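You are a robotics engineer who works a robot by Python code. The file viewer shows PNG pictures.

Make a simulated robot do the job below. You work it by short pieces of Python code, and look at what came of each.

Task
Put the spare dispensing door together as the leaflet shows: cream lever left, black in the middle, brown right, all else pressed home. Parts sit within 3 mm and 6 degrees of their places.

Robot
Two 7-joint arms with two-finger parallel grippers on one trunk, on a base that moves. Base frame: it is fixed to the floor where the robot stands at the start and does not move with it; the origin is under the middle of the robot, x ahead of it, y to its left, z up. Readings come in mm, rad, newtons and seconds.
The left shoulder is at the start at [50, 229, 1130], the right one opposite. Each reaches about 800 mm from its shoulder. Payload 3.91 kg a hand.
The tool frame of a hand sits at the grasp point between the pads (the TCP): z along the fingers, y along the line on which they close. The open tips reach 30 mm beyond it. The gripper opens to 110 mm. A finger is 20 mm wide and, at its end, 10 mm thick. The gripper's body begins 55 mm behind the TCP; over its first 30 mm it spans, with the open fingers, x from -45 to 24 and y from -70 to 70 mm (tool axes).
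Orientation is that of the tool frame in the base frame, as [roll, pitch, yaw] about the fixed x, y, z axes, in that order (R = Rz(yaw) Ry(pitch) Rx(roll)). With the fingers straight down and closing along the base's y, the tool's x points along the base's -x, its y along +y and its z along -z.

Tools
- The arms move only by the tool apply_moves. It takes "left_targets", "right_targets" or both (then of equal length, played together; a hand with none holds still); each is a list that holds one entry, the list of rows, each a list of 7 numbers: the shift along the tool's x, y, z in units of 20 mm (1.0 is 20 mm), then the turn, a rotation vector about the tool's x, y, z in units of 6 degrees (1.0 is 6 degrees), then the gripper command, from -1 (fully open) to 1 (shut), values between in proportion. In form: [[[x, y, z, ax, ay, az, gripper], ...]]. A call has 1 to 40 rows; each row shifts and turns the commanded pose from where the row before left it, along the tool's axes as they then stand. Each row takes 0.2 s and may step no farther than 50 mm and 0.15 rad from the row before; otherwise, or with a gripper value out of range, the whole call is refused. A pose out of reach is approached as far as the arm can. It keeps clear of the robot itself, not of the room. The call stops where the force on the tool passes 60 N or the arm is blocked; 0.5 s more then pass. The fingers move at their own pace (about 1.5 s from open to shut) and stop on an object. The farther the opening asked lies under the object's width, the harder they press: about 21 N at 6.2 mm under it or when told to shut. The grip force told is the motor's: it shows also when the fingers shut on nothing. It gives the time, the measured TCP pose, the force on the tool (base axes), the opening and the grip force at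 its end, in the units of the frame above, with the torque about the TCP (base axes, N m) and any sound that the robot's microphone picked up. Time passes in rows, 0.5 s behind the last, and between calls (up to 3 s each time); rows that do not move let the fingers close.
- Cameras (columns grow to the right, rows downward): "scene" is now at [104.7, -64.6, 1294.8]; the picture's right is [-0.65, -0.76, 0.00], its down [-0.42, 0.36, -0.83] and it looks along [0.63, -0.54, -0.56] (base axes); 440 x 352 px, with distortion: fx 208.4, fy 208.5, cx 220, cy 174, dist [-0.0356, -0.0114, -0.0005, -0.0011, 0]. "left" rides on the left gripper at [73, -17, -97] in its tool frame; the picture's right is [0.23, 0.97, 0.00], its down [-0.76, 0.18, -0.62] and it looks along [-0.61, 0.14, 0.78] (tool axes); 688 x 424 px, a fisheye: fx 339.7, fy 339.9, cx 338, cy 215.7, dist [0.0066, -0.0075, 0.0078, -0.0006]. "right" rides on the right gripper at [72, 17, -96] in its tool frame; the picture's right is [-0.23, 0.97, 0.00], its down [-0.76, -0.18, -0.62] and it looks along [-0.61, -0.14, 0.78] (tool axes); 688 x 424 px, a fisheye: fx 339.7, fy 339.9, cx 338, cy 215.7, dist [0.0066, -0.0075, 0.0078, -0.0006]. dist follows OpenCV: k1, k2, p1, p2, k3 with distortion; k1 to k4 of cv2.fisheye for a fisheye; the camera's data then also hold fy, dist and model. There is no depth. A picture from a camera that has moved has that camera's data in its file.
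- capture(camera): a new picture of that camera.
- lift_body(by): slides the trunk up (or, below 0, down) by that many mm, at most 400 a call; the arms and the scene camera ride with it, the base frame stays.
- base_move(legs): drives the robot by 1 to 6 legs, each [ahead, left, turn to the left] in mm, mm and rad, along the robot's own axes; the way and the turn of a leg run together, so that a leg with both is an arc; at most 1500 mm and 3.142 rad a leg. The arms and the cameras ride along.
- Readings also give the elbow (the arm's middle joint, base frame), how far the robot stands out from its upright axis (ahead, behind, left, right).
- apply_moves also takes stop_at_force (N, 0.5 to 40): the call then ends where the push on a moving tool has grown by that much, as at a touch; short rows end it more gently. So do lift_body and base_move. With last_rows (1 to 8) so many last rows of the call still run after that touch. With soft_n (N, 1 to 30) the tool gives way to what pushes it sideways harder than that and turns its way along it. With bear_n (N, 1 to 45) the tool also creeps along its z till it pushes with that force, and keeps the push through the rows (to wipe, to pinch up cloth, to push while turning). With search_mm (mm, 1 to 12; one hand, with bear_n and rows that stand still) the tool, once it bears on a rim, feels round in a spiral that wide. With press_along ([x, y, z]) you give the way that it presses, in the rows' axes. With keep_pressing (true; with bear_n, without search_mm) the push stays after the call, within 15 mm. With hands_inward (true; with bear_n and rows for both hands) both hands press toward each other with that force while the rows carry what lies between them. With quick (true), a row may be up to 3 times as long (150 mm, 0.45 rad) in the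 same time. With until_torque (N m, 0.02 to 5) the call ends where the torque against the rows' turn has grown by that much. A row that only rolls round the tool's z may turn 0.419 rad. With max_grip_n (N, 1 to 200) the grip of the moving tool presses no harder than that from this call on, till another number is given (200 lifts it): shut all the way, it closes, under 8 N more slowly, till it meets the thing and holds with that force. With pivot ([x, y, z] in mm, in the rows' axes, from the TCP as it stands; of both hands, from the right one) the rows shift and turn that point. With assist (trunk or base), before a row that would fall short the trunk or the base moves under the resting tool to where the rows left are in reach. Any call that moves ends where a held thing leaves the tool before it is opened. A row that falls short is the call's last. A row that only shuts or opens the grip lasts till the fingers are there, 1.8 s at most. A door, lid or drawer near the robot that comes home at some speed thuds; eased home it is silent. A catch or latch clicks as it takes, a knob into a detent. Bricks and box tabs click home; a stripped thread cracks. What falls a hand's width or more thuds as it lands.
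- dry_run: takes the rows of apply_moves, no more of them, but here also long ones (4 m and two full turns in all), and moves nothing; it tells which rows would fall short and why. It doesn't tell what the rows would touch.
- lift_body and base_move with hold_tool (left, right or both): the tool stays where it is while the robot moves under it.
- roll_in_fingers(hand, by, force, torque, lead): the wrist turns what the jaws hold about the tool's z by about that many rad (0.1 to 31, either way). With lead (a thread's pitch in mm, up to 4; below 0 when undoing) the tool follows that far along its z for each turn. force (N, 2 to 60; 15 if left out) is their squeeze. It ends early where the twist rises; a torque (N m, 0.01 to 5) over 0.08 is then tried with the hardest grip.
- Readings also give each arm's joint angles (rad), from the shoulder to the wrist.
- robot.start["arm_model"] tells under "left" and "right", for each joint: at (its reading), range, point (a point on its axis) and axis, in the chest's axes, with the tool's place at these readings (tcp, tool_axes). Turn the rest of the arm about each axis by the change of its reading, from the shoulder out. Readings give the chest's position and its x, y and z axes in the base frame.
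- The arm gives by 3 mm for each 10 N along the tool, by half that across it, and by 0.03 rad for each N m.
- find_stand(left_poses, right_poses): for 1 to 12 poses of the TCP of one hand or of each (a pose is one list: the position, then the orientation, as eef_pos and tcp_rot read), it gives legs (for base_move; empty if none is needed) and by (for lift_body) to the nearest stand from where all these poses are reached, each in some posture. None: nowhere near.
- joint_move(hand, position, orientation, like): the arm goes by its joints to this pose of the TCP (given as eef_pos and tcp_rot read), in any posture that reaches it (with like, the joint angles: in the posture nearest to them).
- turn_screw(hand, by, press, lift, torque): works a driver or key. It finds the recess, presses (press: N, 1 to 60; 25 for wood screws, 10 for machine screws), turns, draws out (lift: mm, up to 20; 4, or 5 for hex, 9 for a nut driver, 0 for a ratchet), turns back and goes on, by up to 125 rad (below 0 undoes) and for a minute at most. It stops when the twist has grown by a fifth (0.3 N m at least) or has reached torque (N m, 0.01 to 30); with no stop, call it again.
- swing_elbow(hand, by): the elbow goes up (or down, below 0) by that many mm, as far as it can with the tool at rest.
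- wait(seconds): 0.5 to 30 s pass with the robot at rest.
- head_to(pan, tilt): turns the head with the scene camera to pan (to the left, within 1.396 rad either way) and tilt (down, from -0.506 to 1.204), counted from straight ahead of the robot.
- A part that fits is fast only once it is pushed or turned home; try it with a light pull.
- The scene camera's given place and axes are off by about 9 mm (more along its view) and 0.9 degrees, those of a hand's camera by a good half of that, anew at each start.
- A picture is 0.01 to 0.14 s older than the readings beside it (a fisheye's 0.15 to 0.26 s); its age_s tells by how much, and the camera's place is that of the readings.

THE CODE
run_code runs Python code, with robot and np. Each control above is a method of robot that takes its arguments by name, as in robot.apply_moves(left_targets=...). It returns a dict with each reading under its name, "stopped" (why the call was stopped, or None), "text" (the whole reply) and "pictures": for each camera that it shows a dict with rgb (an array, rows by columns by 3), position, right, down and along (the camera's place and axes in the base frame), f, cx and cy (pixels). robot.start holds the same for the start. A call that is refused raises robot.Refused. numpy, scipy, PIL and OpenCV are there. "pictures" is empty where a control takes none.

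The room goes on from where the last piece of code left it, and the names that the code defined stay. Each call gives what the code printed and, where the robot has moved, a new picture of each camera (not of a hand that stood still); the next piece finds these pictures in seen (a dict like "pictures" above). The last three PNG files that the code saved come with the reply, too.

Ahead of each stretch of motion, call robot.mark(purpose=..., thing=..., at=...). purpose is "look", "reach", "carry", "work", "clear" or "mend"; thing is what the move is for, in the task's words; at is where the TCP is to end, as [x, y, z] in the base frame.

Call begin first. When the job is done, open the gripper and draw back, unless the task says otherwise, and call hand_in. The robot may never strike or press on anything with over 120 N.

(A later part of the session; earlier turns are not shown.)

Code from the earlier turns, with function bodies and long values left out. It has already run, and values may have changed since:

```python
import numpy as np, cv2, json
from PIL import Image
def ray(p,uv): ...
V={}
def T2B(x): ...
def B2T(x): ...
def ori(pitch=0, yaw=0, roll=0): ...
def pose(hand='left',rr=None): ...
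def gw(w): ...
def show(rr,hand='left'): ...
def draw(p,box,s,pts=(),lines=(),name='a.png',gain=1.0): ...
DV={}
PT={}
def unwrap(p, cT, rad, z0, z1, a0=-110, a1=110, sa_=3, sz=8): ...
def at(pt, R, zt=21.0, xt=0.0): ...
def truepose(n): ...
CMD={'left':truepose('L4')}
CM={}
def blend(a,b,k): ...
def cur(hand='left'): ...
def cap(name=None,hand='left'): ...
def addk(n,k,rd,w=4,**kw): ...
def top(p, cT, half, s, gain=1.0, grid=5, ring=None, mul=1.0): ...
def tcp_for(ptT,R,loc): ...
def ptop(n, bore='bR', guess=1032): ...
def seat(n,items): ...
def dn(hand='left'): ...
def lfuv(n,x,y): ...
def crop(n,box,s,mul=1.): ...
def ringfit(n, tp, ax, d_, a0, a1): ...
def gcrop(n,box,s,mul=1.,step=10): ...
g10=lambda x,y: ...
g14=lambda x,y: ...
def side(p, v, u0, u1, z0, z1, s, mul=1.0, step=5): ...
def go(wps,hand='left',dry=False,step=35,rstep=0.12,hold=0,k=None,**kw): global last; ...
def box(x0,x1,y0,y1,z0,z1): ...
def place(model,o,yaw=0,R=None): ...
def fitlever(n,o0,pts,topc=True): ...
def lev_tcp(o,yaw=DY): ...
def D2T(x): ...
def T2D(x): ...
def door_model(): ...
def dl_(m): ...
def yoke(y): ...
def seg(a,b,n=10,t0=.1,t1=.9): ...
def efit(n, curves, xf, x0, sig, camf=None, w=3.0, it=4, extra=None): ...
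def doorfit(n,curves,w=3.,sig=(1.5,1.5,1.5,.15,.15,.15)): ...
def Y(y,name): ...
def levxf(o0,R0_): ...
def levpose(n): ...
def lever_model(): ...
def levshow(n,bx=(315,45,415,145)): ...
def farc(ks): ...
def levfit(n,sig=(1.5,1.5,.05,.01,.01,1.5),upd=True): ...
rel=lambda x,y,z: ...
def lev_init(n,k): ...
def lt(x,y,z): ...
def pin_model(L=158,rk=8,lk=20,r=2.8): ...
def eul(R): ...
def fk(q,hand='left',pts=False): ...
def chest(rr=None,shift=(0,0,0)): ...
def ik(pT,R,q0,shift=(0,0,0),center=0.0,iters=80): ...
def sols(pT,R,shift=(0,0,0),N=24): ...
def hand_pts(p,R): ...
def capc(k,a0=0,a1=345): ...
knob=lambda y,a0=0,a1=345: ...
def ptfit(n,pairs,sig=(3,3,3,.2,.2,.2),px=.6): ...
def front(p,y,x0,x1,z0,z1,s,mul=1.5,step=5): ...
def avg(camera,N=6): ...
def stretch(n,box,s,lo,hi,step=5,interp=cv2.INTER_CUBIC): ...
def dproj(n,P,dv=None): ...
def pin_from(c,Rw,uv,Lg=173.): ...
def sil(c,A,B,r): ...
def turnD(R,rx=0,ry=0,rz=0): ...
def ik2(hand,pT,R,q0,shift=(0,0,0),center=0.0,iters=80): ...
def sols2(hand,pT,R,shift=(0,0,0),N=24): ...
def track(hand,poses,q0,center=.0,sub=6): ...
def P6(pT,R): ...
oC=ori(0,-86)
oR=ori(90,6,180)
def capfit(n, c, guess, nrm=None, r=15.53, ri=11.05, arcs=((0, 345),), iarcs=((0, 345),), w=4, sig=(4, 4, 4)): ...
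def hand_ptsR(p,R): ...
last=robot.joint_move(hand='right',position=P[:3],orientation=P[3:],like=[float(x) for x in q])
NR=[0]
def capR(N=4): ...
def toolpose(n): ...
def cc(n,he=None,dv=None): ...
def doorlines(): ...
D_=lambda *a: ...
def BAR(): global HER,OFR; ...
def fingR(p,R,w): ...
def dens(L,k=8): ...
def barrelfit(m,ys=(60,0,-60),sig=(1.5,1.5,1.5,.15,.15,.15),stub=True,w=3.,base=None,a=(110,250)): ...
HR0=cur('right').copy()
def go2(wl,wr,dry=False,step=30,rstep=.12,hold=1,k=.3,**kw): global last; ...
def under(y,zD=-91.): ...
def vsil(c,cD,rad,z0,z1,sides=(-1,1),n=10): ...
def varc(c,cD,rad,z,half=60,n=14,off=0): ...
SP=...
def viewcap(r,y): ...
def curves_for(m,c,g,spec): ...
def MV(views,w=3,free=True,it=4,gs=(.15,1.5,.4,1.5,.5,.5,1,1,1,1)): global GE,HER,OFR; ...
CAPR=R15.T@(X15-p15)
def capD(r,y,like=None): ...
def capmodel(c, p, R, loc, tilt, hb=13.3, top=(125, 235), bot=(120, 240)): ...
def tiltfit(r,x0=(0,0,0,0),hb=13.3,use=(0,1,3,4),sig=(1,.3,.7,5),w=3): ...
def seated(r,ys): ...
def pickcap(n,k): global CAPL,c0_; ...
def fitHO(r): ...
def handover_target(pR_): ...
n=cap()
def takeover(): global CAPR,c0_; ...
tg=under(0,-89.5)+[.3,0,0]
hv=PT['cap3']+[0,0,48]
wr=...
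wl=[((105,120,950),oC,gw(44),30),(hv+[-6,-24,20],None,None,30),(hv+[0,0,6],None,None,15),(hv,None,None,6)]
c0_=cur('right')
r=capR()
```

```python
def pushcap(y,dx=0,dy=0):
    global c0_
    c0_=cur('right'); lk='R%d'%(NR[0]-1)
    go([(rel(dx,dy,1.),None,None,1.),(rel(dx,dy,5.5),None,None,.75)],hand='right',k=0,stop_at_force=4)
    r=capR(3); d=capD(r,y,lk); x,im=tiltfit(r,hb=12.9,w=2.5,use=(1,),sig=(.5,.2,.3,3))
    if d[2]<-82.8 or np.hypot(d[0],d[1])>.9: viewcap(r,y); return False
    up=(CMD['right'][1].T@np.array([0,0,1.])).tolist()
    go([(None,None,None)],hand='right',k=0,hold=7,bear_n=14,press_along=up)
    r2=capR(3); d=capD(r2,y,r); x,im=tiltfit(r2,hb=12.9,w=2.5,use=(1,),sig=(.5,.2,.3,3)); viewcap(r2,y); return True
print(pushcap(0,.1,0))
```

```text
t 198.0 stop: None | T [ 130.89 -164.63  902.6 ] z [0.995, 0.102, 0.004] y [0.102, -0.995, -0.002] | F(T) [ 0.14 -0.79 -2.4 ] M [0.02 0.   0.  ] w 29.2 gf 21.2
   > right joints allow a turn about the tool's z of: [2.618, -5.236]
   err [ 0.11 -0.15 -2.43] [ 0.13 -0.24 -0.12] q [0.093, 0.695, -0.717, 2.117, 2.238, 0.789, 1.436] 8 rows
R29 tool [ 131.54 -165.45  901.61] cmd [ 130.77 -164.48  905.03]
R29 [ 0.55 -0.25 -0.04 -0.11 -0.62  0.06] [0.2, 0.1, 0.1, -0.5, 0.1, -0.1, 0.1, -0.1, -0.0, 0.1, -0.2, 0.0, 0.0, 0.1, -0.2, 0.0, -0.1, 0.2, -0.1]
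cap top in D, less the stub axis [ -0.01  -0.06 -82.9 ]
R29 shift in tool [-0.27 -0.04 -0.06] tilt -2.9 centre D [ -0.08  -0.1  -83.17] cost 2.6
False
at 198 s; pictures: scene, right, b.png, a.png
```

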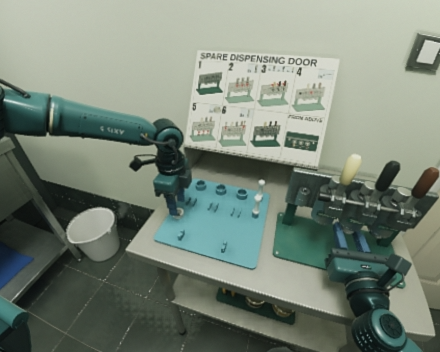

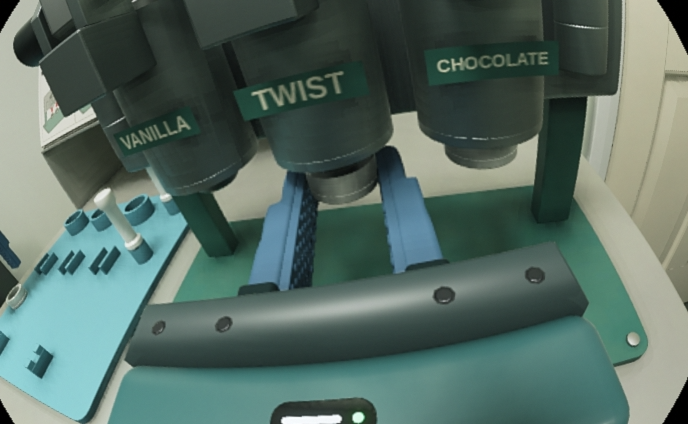

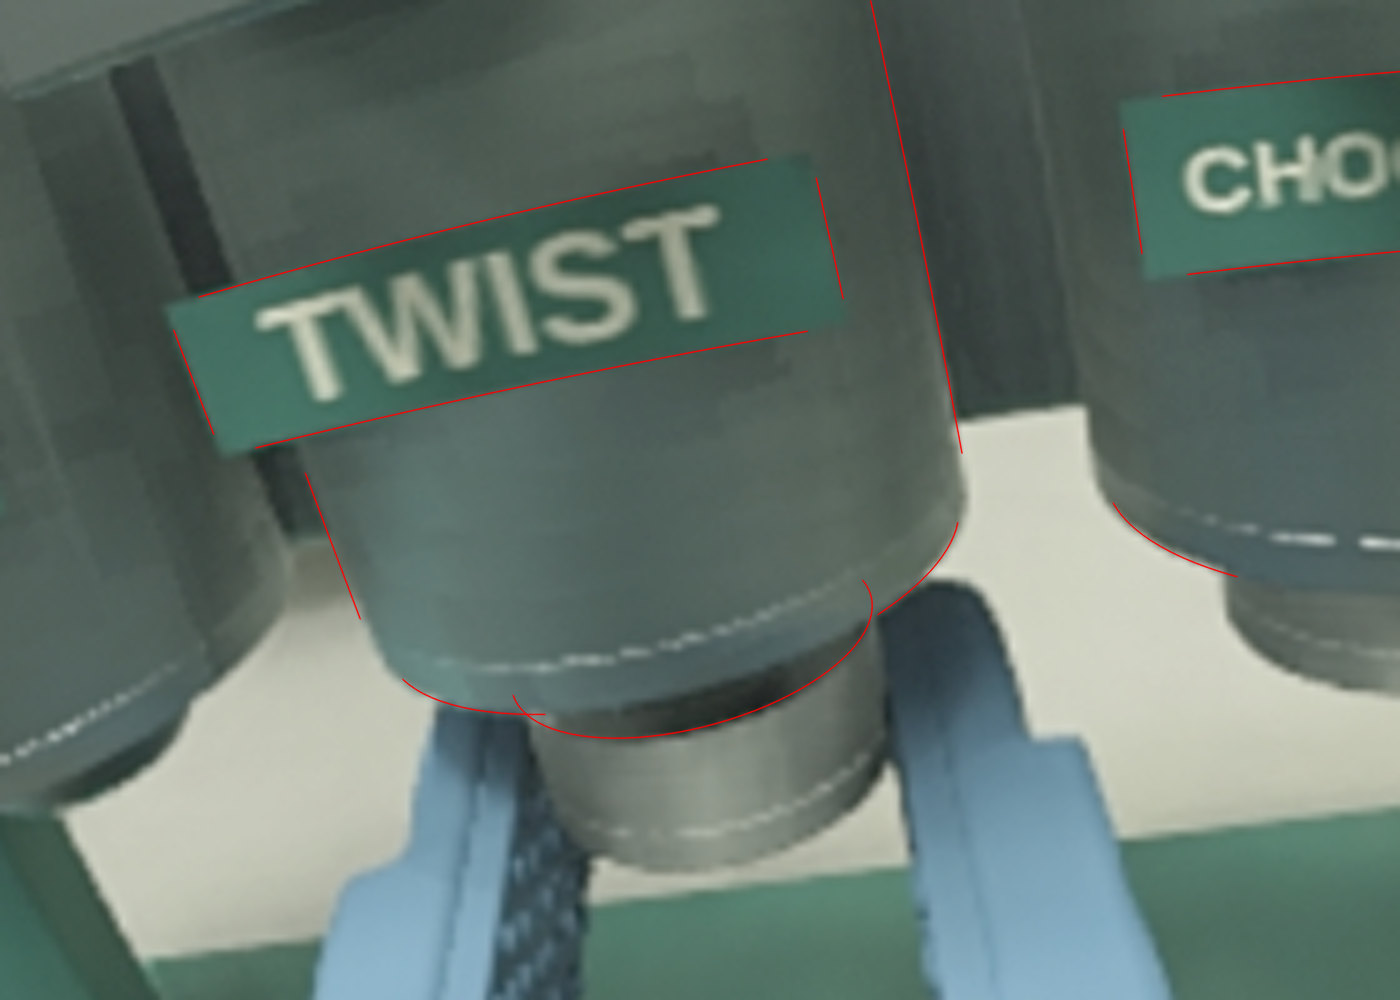

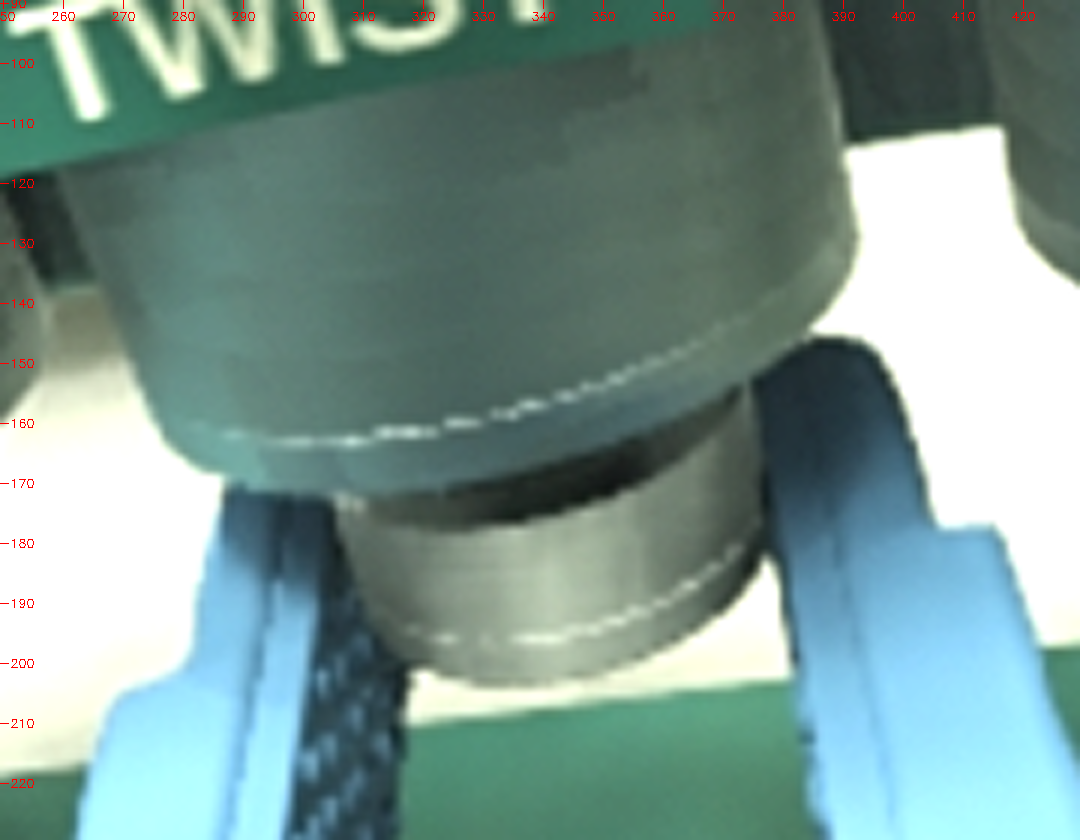

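```python
def presscap(y):
    lk='R%d'%(NR[0]-1); up=(CMD['right'][1].T@np.array([0,0,1.])).tolist()
    go([(None,None,None)],hand='right',k=0,hold=7,bear_n=14,press_along=up)
    r2=capR(3); d=capD(r2,y,lk); x,im=tiltfit(r2,hb=12.9,w=2.5,use=(1,),sig=(.5,.2,.3,3)); viewcap(r2,y); return d
presscap(0)
```

```text
t 199.7 stop: None | T [ 130.18 -165.77  910.9 ] z [0.994, 0.108, -0.015] y [0.108, -0.994, -0.002] | F(T) [ -0.09   2.73 -13.  ] M [-0.07  0.22  0.03] w 29.2 gf 21.1
   > right joints allow a turn about the tool's z of: [2.618, -5.236]
   > heard: snap
   err [-0.59 -1.29  5.87] [0.04 0.85 0.22] q [0.11, 0.714, -0.719, 2.152, 2.311, 0.81, 1.389] 8 rows
R30 tool [ 131.16 -166.33  910.38] cmd [ 130.18 -165.77  910.9 ]
R30 [ 0.8   0.38 -0.32 -0.12 -0.77  0.1 ] [0.1, 0.4, 0.2, -0.9, 0.1, -0.3, 0.2, -0.0, 0.1, 0.2, -0.3, 0.1, 0.0, 0.2, -0.2, 0.2, -0.1, 0.0, -0.0]
cap top in D, less the stub axis [ -0.03  -0.12 -74.75]
R30 shift in tool [-0.23 -0.02 -0.05] tilt -2.0 centre D [ -0.1   -0.18 -74.98] cost 2.6
at 200 s; pictures: scene, right, b.png, a.png
```

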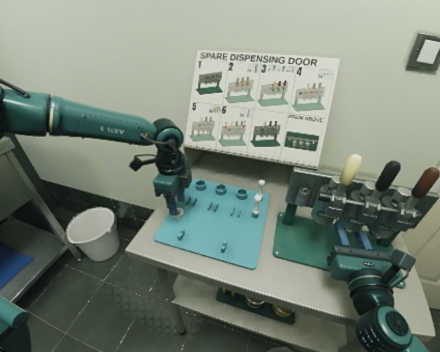

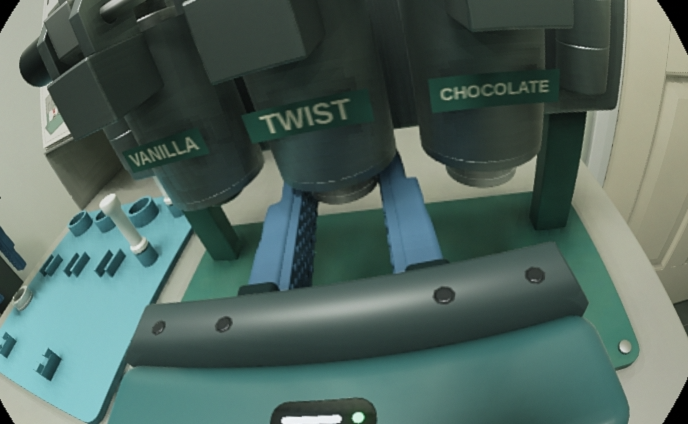

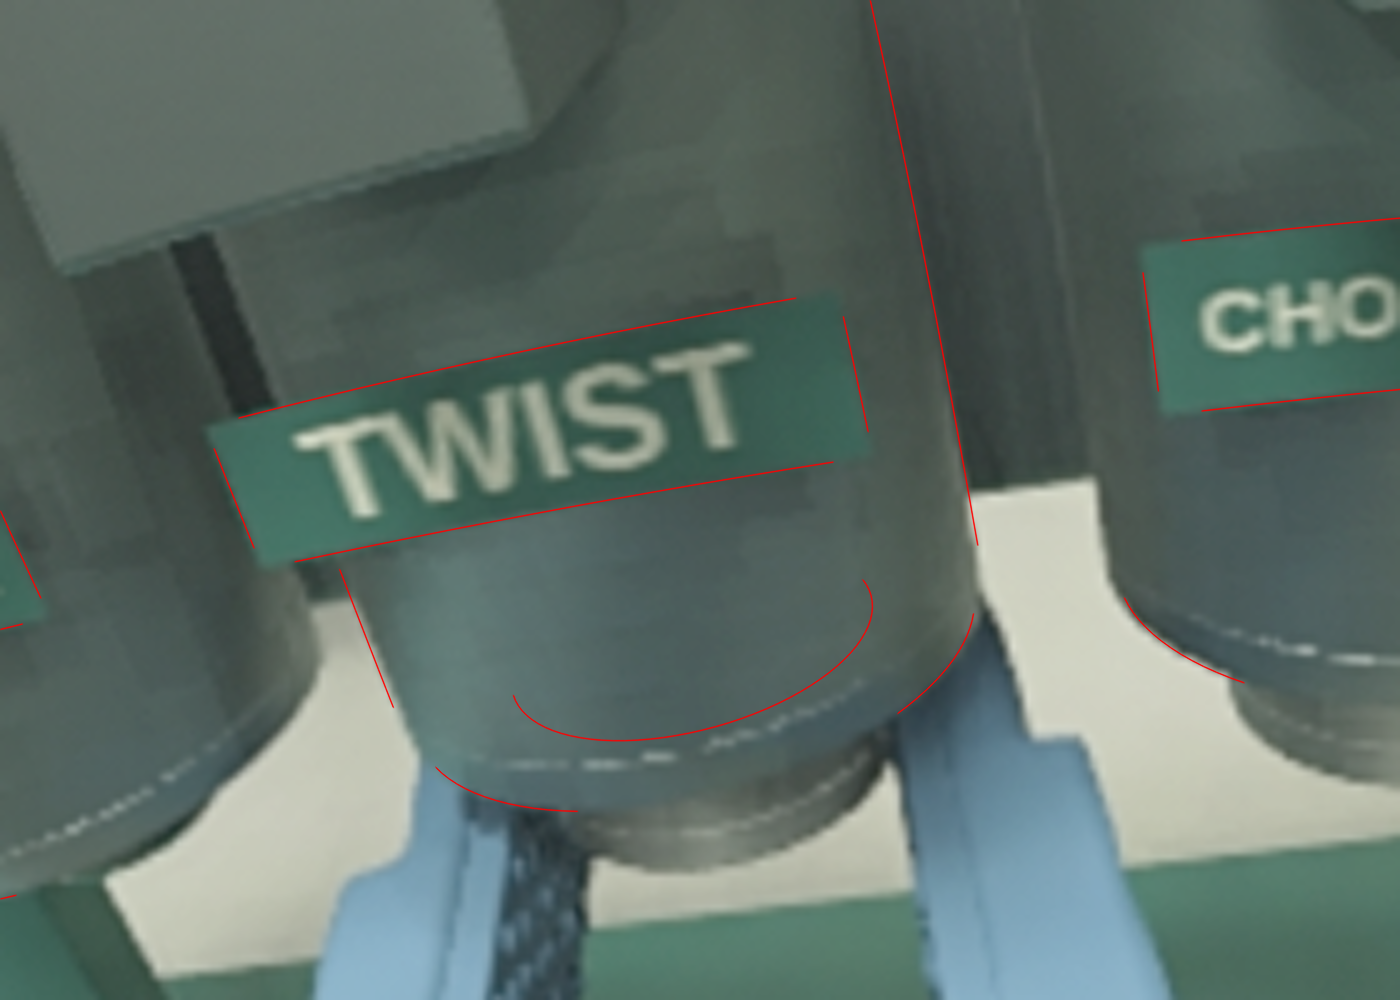

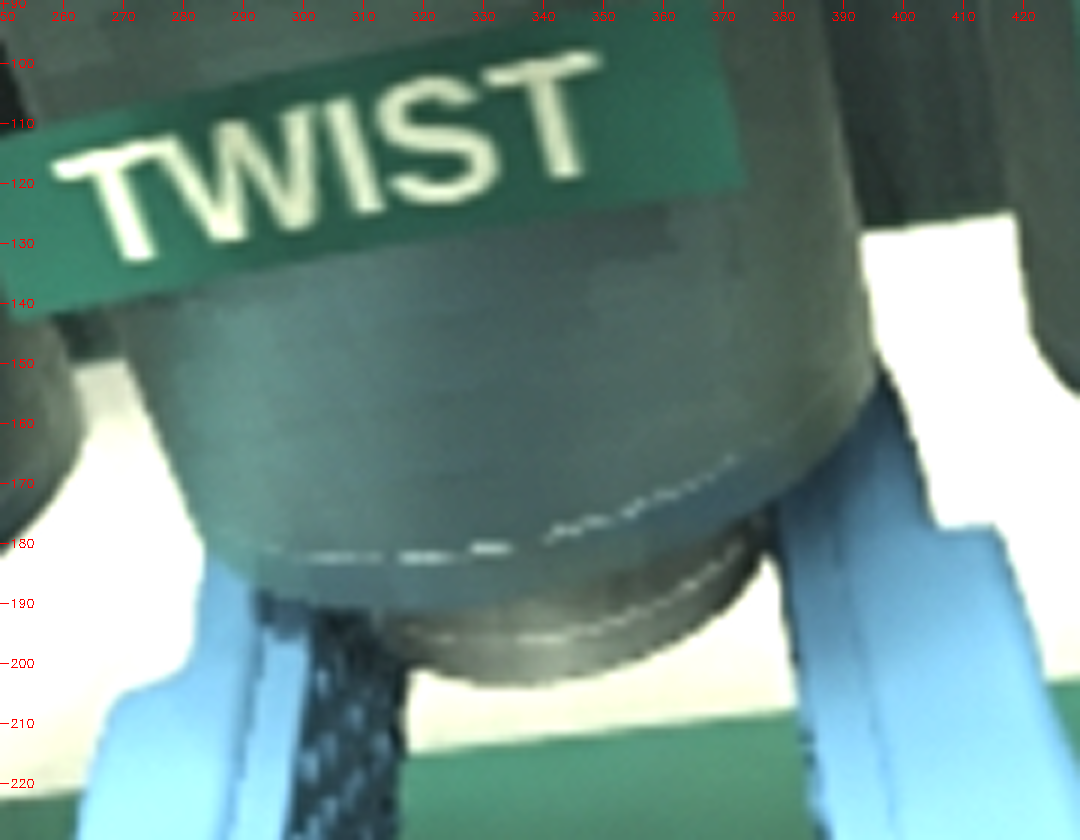

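```python
n=cap(); CM.pop(n,None); V[n]=avg('left',3)
tp,tR=toolpose(n); X,L=capfit(n,cc(n),T2B(PT['cap3']),w=6); loc=tR.T@(X-tp); print('cap',B2T(X),'in tool',loc)
assert abs(loc[0])<6 and abs(loc[1])<5 and 44<loc[2]<52
cL=cur(); dlt=B2T(X)+[0,0,20.5]-B2T(tp); print(dlt)
c0_=cur('right')
robot.mark(purpose='clear',thing='cap',at=T2B(HR0).tolist())
wr=[(rel(0,0,-2.5),None,gw(40),.9),(rel(-4,0,-10),None,gw(42),4.5),(rel(-30,2,-18),None,gw(46),14),(rel(-54,24,-22),None,gw(50),18),(HR0+[0,-50,-4.5],oR,None,32),(HR0+[0,-12,-4.5],None,None,20),(HR0+[0,0,-4.5],None,None,7)]
wl=[(cL+dlt*[1,1,.45],None,gw(42),5),(cL+dlt*[1,1,.85],None,None,4),(cL+dlt,None,None,2.5)]
go2(wl,wr,dry=True); go2(wl,wr,k=0,hold=1)
robot.mark(purpose='reach',thing='cap',at=CMD['left'][0].tolist())
go([(None,None,1.0)],k=0); show(last,'right')
n=cap(); CM.pop(n,None); V[n]=avg('left',3); tp,tR=toolpose(n)
X,L=capfit(n,cc(n),tp+tR@[0,0,21.],arcs=((20,150),(210,340)),iarcs=((30,150),(220,320))); CAPL=tR.T@(X-tp); print('cap in left tool',CAPL)
draw(cc(n),(280,110,450,240),5,lines=L,name='a.png',gain=1.8)
r=capR(); pR_,RR_=fitHO2(r) if False else (None,None)
SP[r]=[('arc',60,(20,-52)),('arc',60,(20,52)),('stub',60,(68,0)),('sil',60,(1,-56,-72)),('arc',0,(12,-62)),('arc',0,(12,62)),('lab',60,'blr'),('lab',0,'bl')]
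DV[r]=OFR.copy(); MV([r],free=False,w=5,it=5); pR_,RR_=truepose(r); print('right true',B2T(pR_))
draw(cc(r),(468,10,688,110),6,lines=seated(r,[0,-60]),name='b.png',gain=1.6)
```

```text
L60 tool [135.43 260.69 888.34] cmd [134.25 261.83 888.4 ]
L60 efit [-1.22 -1.42  1.35] res [-0.1, 0.3]
cap [133.31 260.22 841.75] in tool [ 0.79 -3.1  46.55]
[ -3.3    0.68 -26.04]
18 rows [8, 17] every row is in reach
t 204.7 stop: None | T [129.54 260.6  861.2 ] z [-0.002, 0.002, -1.0] y [0.997, 0.073, -0.002] | F(T) [ 0.17 -0.38  0.4 ] M [-0.   -0.03  0.02] w 42.0 gf 0.0
   > left joints allow a turn about the tool's z of: [5.411, -0.524]
   > right joints allow a turn about the tool's z of: [0.0, -5.061]
   err [-1.41 -1.91 -1.16] [0.11 0.1  0.19] q [1.799, 0.775, -2.154, 1.663, -1.435, 1.143, 2.443]
t 204.7 stop: None | T [ 66.14   6.85 893.6 ] z [0.994, 0.107, 0.002] y [0.107, -0.994, -0.004] | F(T) [-0.63  0.09  0.  ] M [-0.01 -0.02  0.04] w 50.0 gf 0.0
   > left joints allow a turn about the tool's z of: [5.411, -0.524]
   > right joints allow a turn about the tool's z of: [0.0, -5.061]
   err [-0.28  1.02  4.64] [ 0.26 -0.1   0.16] q [0.058, 0.202, -1.0, 2.005, 1.932, 0.988, 1.225]
t 205.4 stop: None | T [129.54 260.6  861.6 ] z [-0.002, 0.002, -1.0] y [0.997, 0.073, -0.002] | F(T) [-0.04  0.2   1.1 ] M [-0.01 -0.02  0.04] w 29.0 gf 20.8
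   > left joints allow a turn about the tool's z of: [5.411, -0.524]
   err [-1.41 -1.91 -0.76] [0.11 0.1  0.19] q [1.799, 0.775, -2.152, 1.663, -1.435, 1.145, 2.443] 1 rows
t 205.4 stop: None | T [ 66.     6.52 893.5 ] z [0.994, 0.106, 0.003] y [0.106, -0.994, -0.007] | F(T) [ 0.46 -0.83 -0.1 ] M [-0.01  0.01 -0.02] w 50.0 gf 0.1
   > left joints allow a turn about the tool's z of: [5.411, -0.524]
L61 tool [130.8  261.44 862.44] cmd [130.95 262.51 862.36]
L61 efit [-0.28 -1.3  -1.18] res [-0.5, -0.1, 0.6, 0.4]
cap in left tool [-1.33 -0.15 22.17]
R31 tool [ 67.16   6.58 892.94] cmd [ 66.42   5.83 888.96]
R31 [ 0.63 -0.88  1.07 -0.11  0.11 -0.1 ] [0.0, -0.1, 0.1, 0.2, -0.1, 0.0, 0.1, -0.2, -0.0, 0.0, -0.1]
right true [ 64.5    6.44 894.18]
at 205 s; pictures: scene, right, left, a.png, b.png
```

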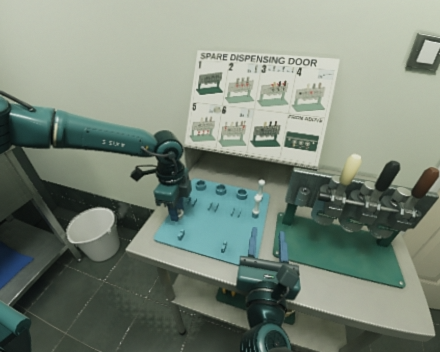

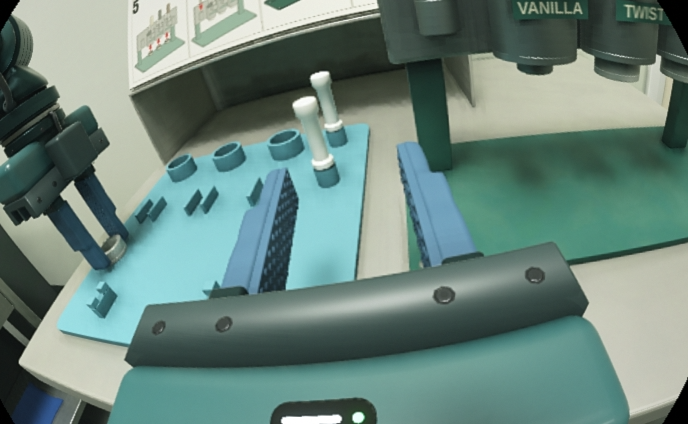

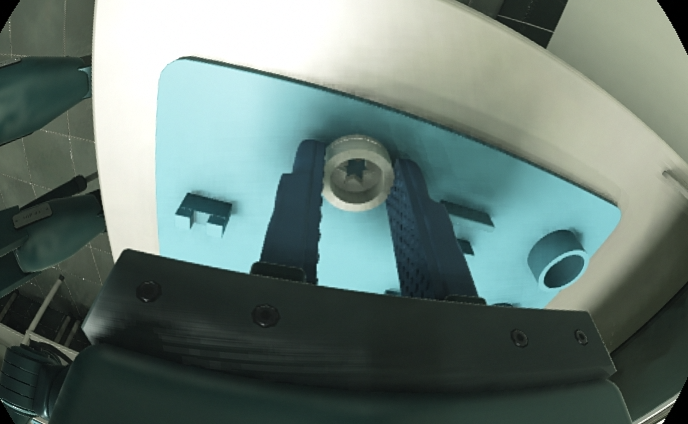

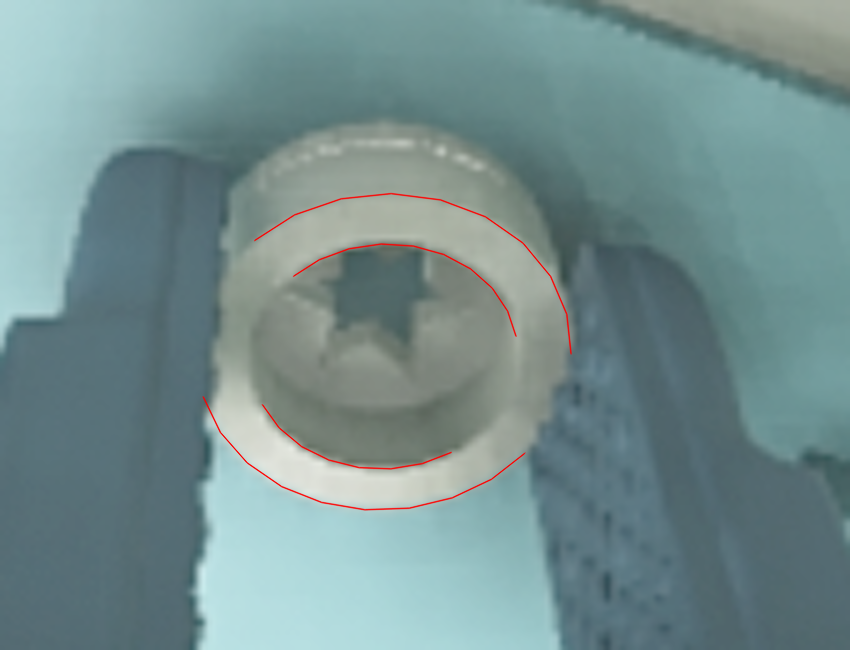

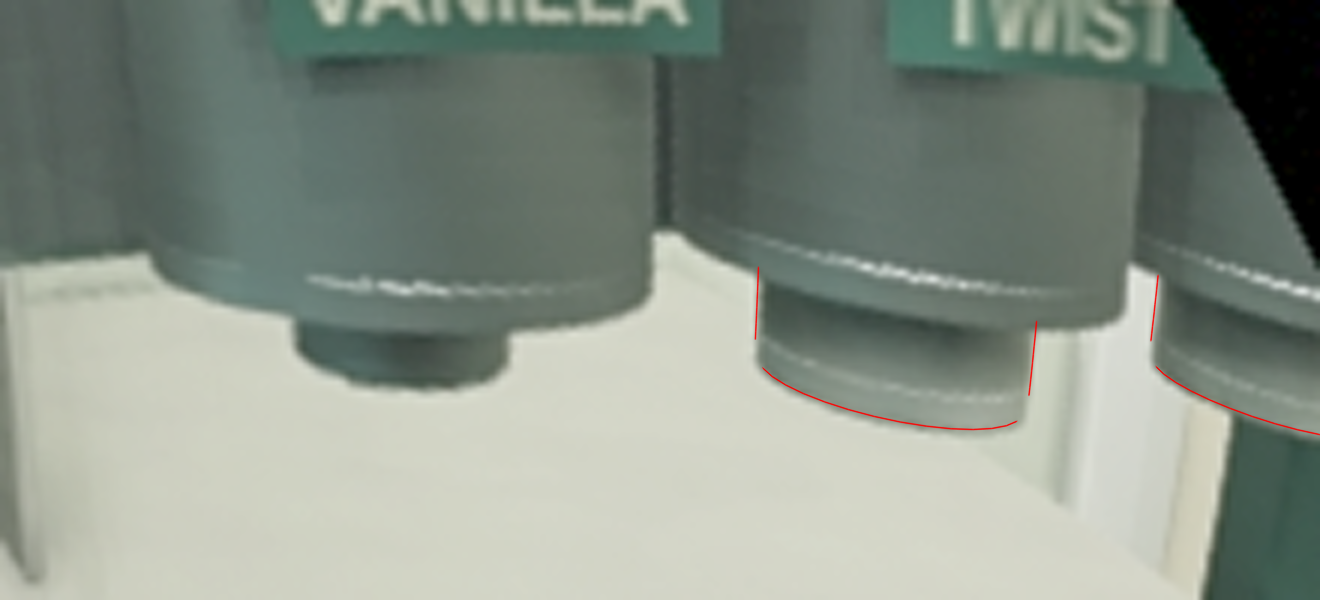

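```python
CMD['right']=(pose('right')[0],CMD['right'][1])
tg=np.array([85.8,12.3,930.6]); c0_=cur()
robot.mark(purpose='carry',thing='cap',at=T2B(tg).tolist())
wps=[(c0_+[0,0,22],None,None,12),(c0_+[-6,-24,62],None,None,26),((105,150,958),None,None,36),((90,75,970),None,None,38),(tg+[0,22,42],None,None,30),(tg+[0,3,30],None,None,22),(tg+[0,0,10],None,None,11),(tg,None,None,5.1)]
go(wps,dry=True); go(wps,k=0,hold=2)
n=cap(); CM.pop(n,None); r=capR()
Image.fromarray(np.hstack([gcrop('R25',(280,110,430,230),5,1.6),gcrop(r,(280,110,430,230),5,1.6)])).save('a.png')
Image.fromarray(np.hstack([gcrop('L59',(280,70,430,250),5,1.3),gcrop(n,(280,70,430,250),5,1.3)])).save('b.png')
```

```text
18 rows; every row is in reach
t 209.5 stop: None | T [ 86.69  10.69 929.6 ] z [-0.0, -0.005, -1.0] y [0.997, 0.072, -0.001] | F(T) [ 0.95  0.38 -0.8 ] M [ 0.   -0.02  0.01] w 29.0 gf 21.3
   > left joints allow a turn about the tool's z of: [5.934, -0.524]
   err [ 0.89 -1.61 -1.  ] [-0.29  0.01  0.14] q [1.871, 0.197, -1.976, 1.63, -1.278, 1.22, 2.953] 20 rows
L62 tool [ 86.28  11.26 930.29] cmd [ 85.8  12.3 930.6]
R32 tool [ 67.27   6.55 892.93] cmd [ 66.     6.52 893.5 ]
at 210 s; pictures: scene, left, a.png, b.png
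```

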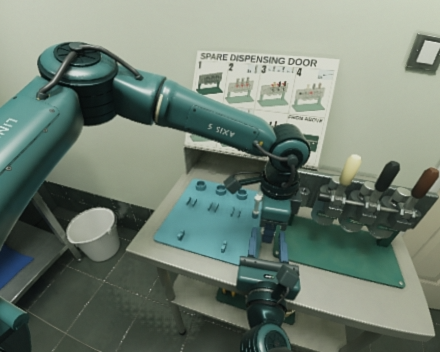

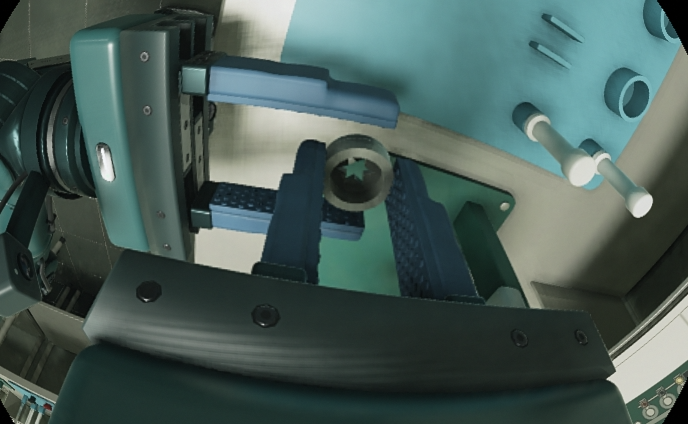

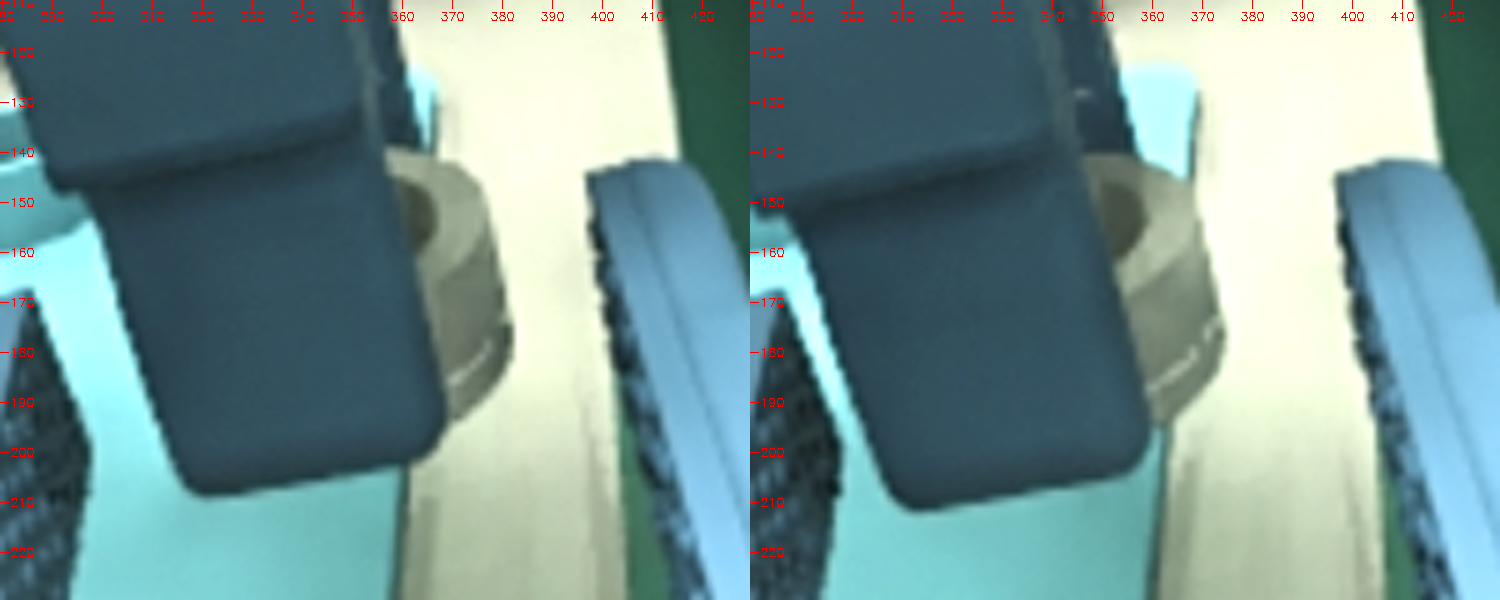

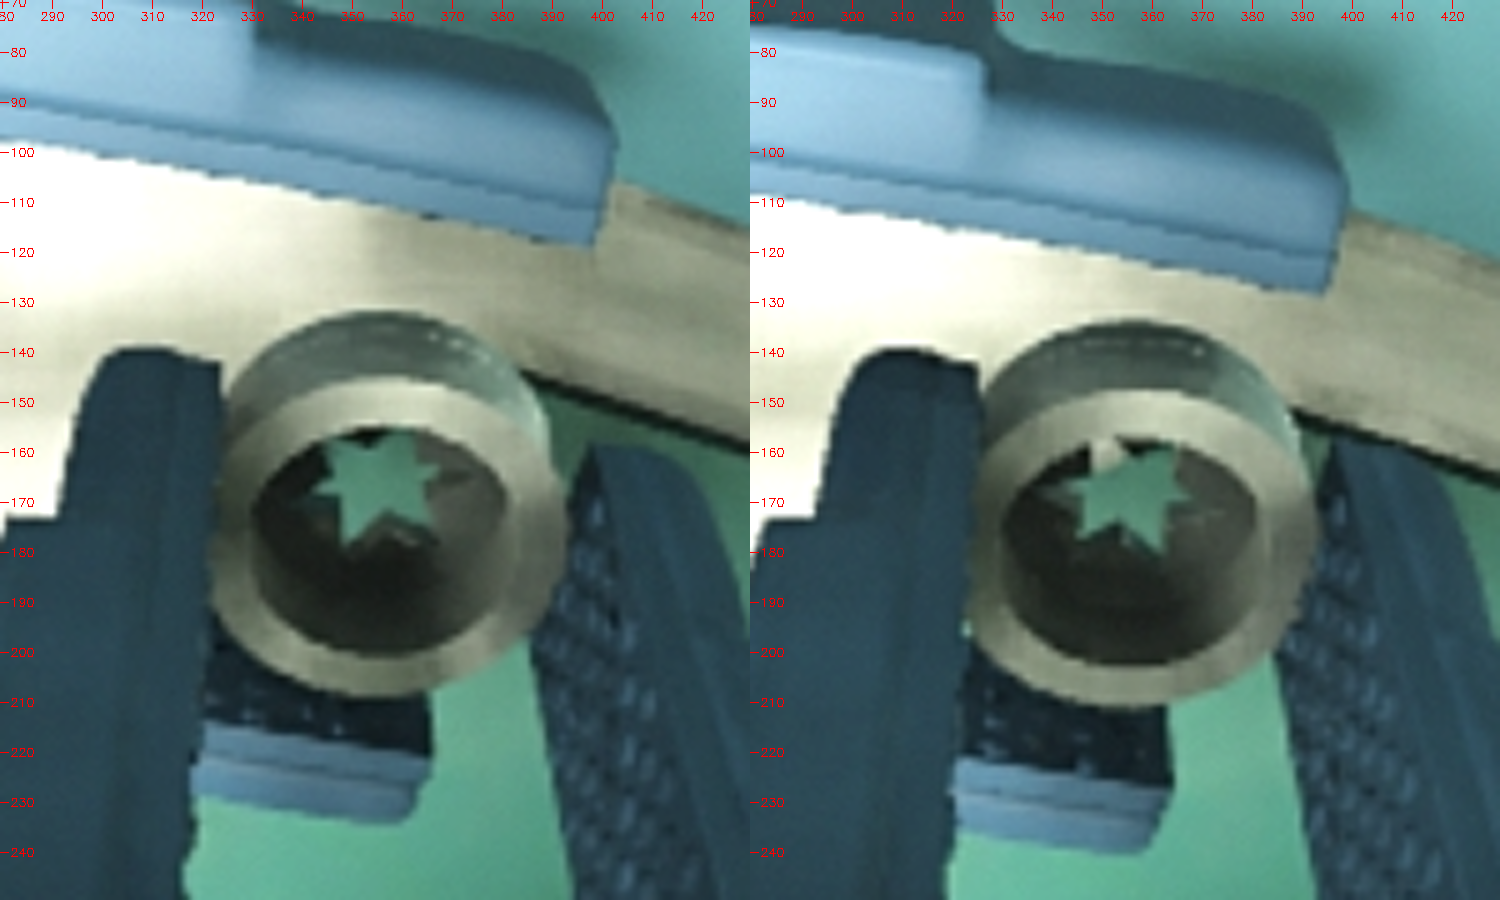

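```python
qL=np.array(last['left_joint angles']); qR=np.array(last['right_joint angles'])
for yaw in (-86,-92):
    R=ori(0,yaw)
    W=[(cur(),oC),((150,60,985),R),((267,48,950),R),((267,48,918),R),((267,48,960),R),((200,40,1080),R),((163.5,-51,1085),R),((163.5,-51,1057),R)]
    for (q,e,P_),w in zip(track('left',W,qL,center=.05),W[1:]): print(w[0],q,round(e,4),P_[3].round())
    go([(a,b,None) for a,b in W[1:]],dry=True,step=50)
oG=ori(65,6,180); oH=ori(65,25,180)
gF=tcp_for(PT['plugF']-[0,0,6],oG,(0,0,20)); gH=tcp_for(PT['hR']+[0,0,54],oH,(0,0,20))
W=[(cur('right'),oR),(gF+[-40,-4,10],oG),(gF,oG),(gF+[-30,0,40],oG),((50,-100,1000),ori(65,15,180)),((60,-280,1060),oH),(gH+[0,0,25],oH),(gH,oH)]
for (q,e,P_),w in zip(track('right',W,qR,center=.05),W[1:]): print(np.round(w[0]),q,round(e,4),P_[3].round())
Image.fromarray(gcrop('R31',(275,60,365,195),8,.9)).save('a.png')
# width of the gripper's body, from the left camera's view of the right hand
c=cc('L54'); p,R=truepose('R13')
for uv in ((206,206),(205,6)):
    o_=R.T@(c['position']-p); d_=R.T@ray(c,uv); print('body corner',o_+d_*(24-o_[0])/d_[0])
```

```text
(150, 60, 985) [ 1.93  0.28 -1.95  1.43 -1.19  1.36  2.68] 0.0 [ -15.  305. 1232.]
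(267, 48, 950) [ 1.68 -0.08 -1.91  0.54 -1.22  1.49  2.22] 0.0 [   6.  195. 1159.]
(267, 48, 918) [ 1.6  -0.08 -1.85  0.53 -1.31  1.46  2.22] 0.0 [   7.  195. 1137.]
(267, 48, 960) [ 1.66 -0.07 -1.79  0.54 -1.33  1.53  2.22] 0.0 [   6.  197. 1156.]
(200, 40, 1080) [ 1.93  0.11 -1.75  1.   -1.2   1.65  2.49] 0.0 [ -10.  253. 1239.]
(163.5, -51, 1085) [ 1.98 -0.1  -1.79  0.92 -1.09  1.62  2.62] 0.0 [ -18.  187. 1252.]
(163.5, -51, 1057) [ 1.96 -0.09 -1.85  0.98 -1.07  1.54  2.63] 0.0 [ -15.  191. 1246.]
13 rows; every row is in reach
(150, 60, 985) [ 1.91  0.28 -1.93  1.43 -1.2   1.37  2.58] 0.0 [ -15.  306. 1228.]
(267, 48, 950) [ 1.67 -0.08 -1.89  0.54 -1.24  1.49  2.11] 0.0 [   6.  196. 1158.]
(267, 48, 918) [ 1.6  -0.08 -1.84  0.53 -1.32  1.46  2.12] 0.0 [   7.  195. 1137.]
(267, 48, 960) [ 1.66 -0.07 -1.78  0.54 -1.34  1.54  2.12] 0.0 [   6.  197. 1156.]
(200, 40, 1080) [ 1.92  0.11 -1.74  1.   -1.21  1.66  2.39] 0.0 [  -9.  253. 1237.]
(163.5, -51, 1085) [ 1.98 -0.1  -1.78  0.92 -1.1   1.62  2.52] 0.0 [ -17.  188. 1250.]
(163.5, -51, 1057) [ 1.95 -0.09 -1.83  0.98 -1.09  1.55  2.53] 0.0 [ -14.  191. 1243.]
13 rows; every row is in reach
[138.  43. 913.] [ 0.3  -0.08 -0.82  1.9   2.57  1.29  0.7 ] 0.0 [-191. -183.  844.]
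[178.  47. 903.] [ 0.38 -0.1  -0.77  1.75  2.62  1.21  0.71] 0.0 [-169. -177.  853.]
[148.  47. 943.] [ 0.37 -0.12 -0.8   1.9   2.61  1.35  0.64] 0.0 [-172. -169.  853.]
[  50 -100 1000] [-0.04 -0.24 -0.34  2.51  2.86  1.49 -0.17] 0.1763 [-289. -143.  833.]
[  60 -280 1060] [ 1.97 -0.4   1.9   2.49  2.31  2.   -2.22] 0.2261 [ -25. -117. 1242.]
[ 145. -283. 1067.] [ 2.44 -0.27  2.42  2.19  2.14  1.36 -2.35] 0.0 [ -90. -152. 1354.]
[ 145. -283. 1042.] [ 2.38 -0.23  2.45  2.19  2.19  1.37 -2.43] 0.0 [ -76. -162. 1343.]
body corner [ 24.    52.3  -51.44]
body corner [ 24.   -57.13 -52.72]
at 210 s; pictures: scene, a.png
```

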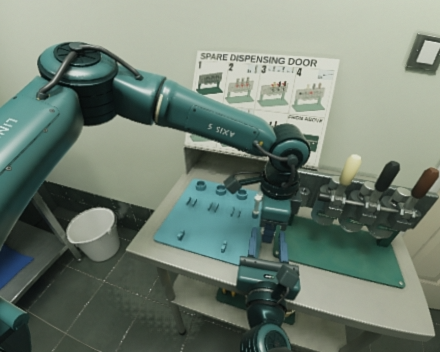

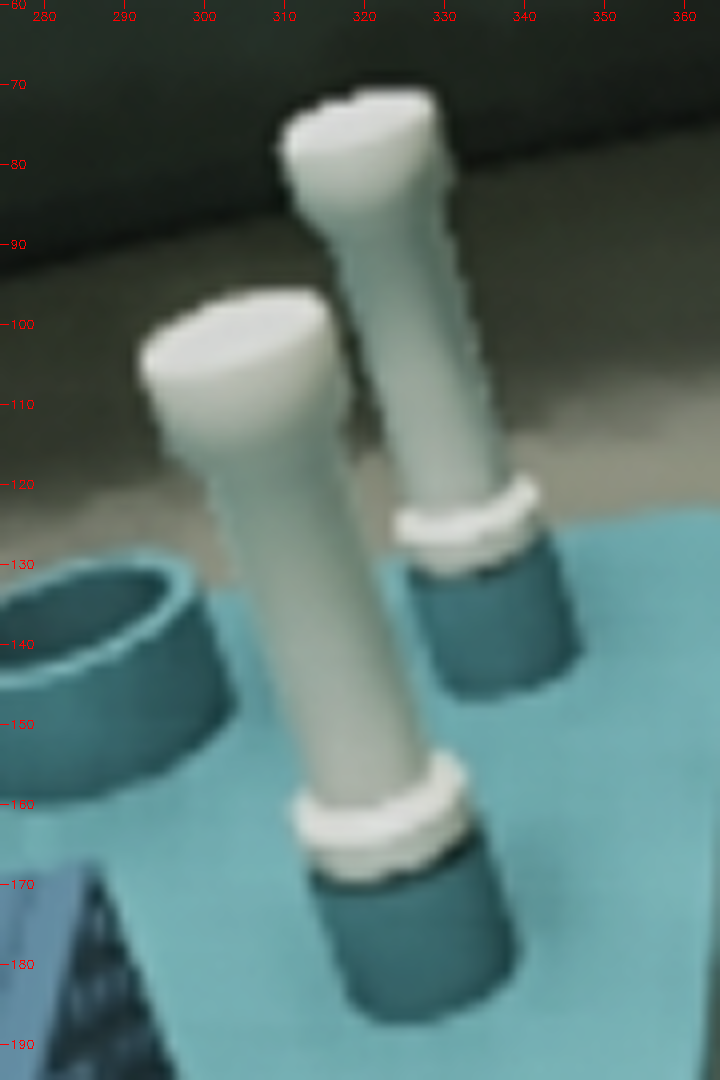

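```python
c0_=cur(); go2([(c0_+[-.5,-2.2,-.3],None,None,1.2)],[(None,None,gw(42))],k=0,hold=0)
r=takeover()
CMD['right']=(pose('right')[0],CMD['right'][1])
tg=under(60,-89.5)+[-.7,.3,0]; print(tg)
oB=ori(0,-88)
hv=PT['plugB']+[0,0,50]
wr=[((84,-44,888),oR,None,26),((106,-88,884),None,None,26),(tg+[-12,3,-11],None,None,22),(tg+[-1,0,-8],None,None,12),(tg,None,None,2.8)]
wl=[((130,48,982),oB,gw(36),22),((215,50,975),None,None,30),(hv+[-10,0,14],None,None,22),(hv,None,None,7)]
robot.mark(purpose='carry',thing='cap',at=T2B(tg).tolist())
go2(wl,wr,dry=True); go2(wl,wr,hold=2,k=0)
r=capR(); d0=capD(r,60); viewcap(r,60)
```

```text
t 210.2 stop: None | T [ 86.46   8.01 930.1 ] z [-0.0, -0.003, -1.0] y [0.997, 0.072, -0.001] | F(T) [-0.72 -1.05 -0.5 ] M [-0.01 -0.   -0.01] w 29.0 gf 20.8
   > left joints allow a turn about the tool's z of: [5.934, -0.524]
   > right joints allow a turn about the tool's z of: [0.0, -5.061]
   err [ 1.16 -2.09 -0.2 ] [-0.17  0.02  0.14] q [1.871, 0.188, -1.974, 1.623, -1.276, 1.222, 2.955]
t 210.2 stop: None | T [ 66.1    6.54 893.4 ] z [0.994, 0.105, 0.002] y [0.105, -0.994, -0.003] | F(T) [-0.31  0.04 -0.3 ] M [-0.02 -0.01  0.03] w 42.1 gf 0.1
   > left joints allow a turn about the tool's z of: [5.934, -0.524]
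   > right joints allow a turn about the tool's z of: [0.0, -5.061]
   err [ 0.1   0.02 -0.1 ] [ 0.21 -0.07  0.05] q [0.058, 0.202, -1.0, 2.005, 1.93, 0.986, 1.229]
t 210.7 stop: None | T [ 67.2    6.64 894.5 ] z [0.994, 0.105, 0.001] y [0.105, -0.994, -0.003] | F(T) [-0.88 -0.77  1.  ] M [ 0.   -0.02 -0.01] w 30.0 gf 21.3
   > right joints allow a turn about the tool's z of: [0.0, -5.061]
   err [1.2  0.12 1.  ] [ 0.21 -0.06  0.05] q [0.059, 0.202, -0.998, 2.004, 1.932, 0.986, 1.229] 1 rows
t 210.7 stop: None | T [ 86.77   8.57 930.  ] z [0.001, -0.002, -1.0] y [0.997, 0.076, 0.001] | F(T) [1.14 1.53 1.3 ] M [ 0.08  0.   -0.03] w 29.0 gf 21.3
   > right joints allow a turn about the tool's z of: [0.0, -5.061]
t 212.3 stop: None | T [ 90.    12.01 967.1 ] z [0.002, -0.003, -1.0] y [0.997, 0.076, 0.002] | F(T) [0.75 0.34 0.5 ] M [-0.02 -0.01 -0.02] w 43.9 gf 0.0
   > left joints allow a turn about the tool's z of: [5.934, -0.524]
   err [ 2.7  -4.09  0.8 ] [-0.16 -0.1   0.37] q [1.927, 0.215, -1.932, 1.621, -1.225, 1.286, 2.927] 5 rows
R33 tool [ 67.82   7.3  893.87] cmd [ 66.     6.52 893.5 ]
R33 efit [0.49 0.16 0.59] res [-0.0, 0.1]
cap in right tool [14.08 -0.2  20.99]
R33 shift in tool [-0.08  0.11 -0.06] tilt 1.1 centre D [-65.98 172.16 -90.69] cost 27.7
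[ 131.86 -104.78  895.64]
12 rows [11, 10] every row is in reach
t 215.0 stop: None | T [266.35  47.76 948.  ] z [-0.001, -0.003, -1.0] y [0.999, 0.033, -0.002] | F(T) [-0.75  0.78  0.3 ] M [0.03 0.02 0.  ] w 35.7 gf 0.0
   > left joints allow a turn about the tool's z of: [5.061, -0.873]
   > right joints allow a turn about the tool's z of: [1.92, -5.411]
   err [-0.19  0.24 -1.49] [-0.17  0.09 -0.1 ] q [1.679, -0.075, -1.92, 0.553, -1.204, 1.478, 2.185]
t 215.0 stop: None | T [ 132.09 -105.86  893.8 ] z [0.994, 0.107, 0.003] y [0.107, -0.994, -0.006] | F(T) [ 0.18  0.13 -0.3 ] M [0.01 0.04 0.01] w 29.9 gf 21.2
   > left joints allow a turn about the tool's z of: [5.061, -0.873]
   > right joints allow a turn about the tool's z of: [1.92, -5.411]
   err [ 0.23 -1.09 -1.84] [ 0.37 -0.11  0.16] q [0.124, 0.492, -0.785, 2.047, 2.182, 0.822, 1.325]
R34 tool [ 132.38 -105.35  893.8 ] cmd [ 131.86 -104.78  895.64]
R34 [ 0.77 -0.87  0.13 -0.07 -0.49  0.11] [-0.0, 0.0, 0.2, -0.2, 0.0, -0.1, 0.1, -0.1, 0.1, -0.1, 0.1, 0.0, -0.1, -0.1, -0.1, -0.1, -0.0, 0.0]
cap top in D, less the stub axis [  0.24  -0.5  -90.35]
at 215 s; pictures: scene, right, left, c.png, b.png, a.png
```

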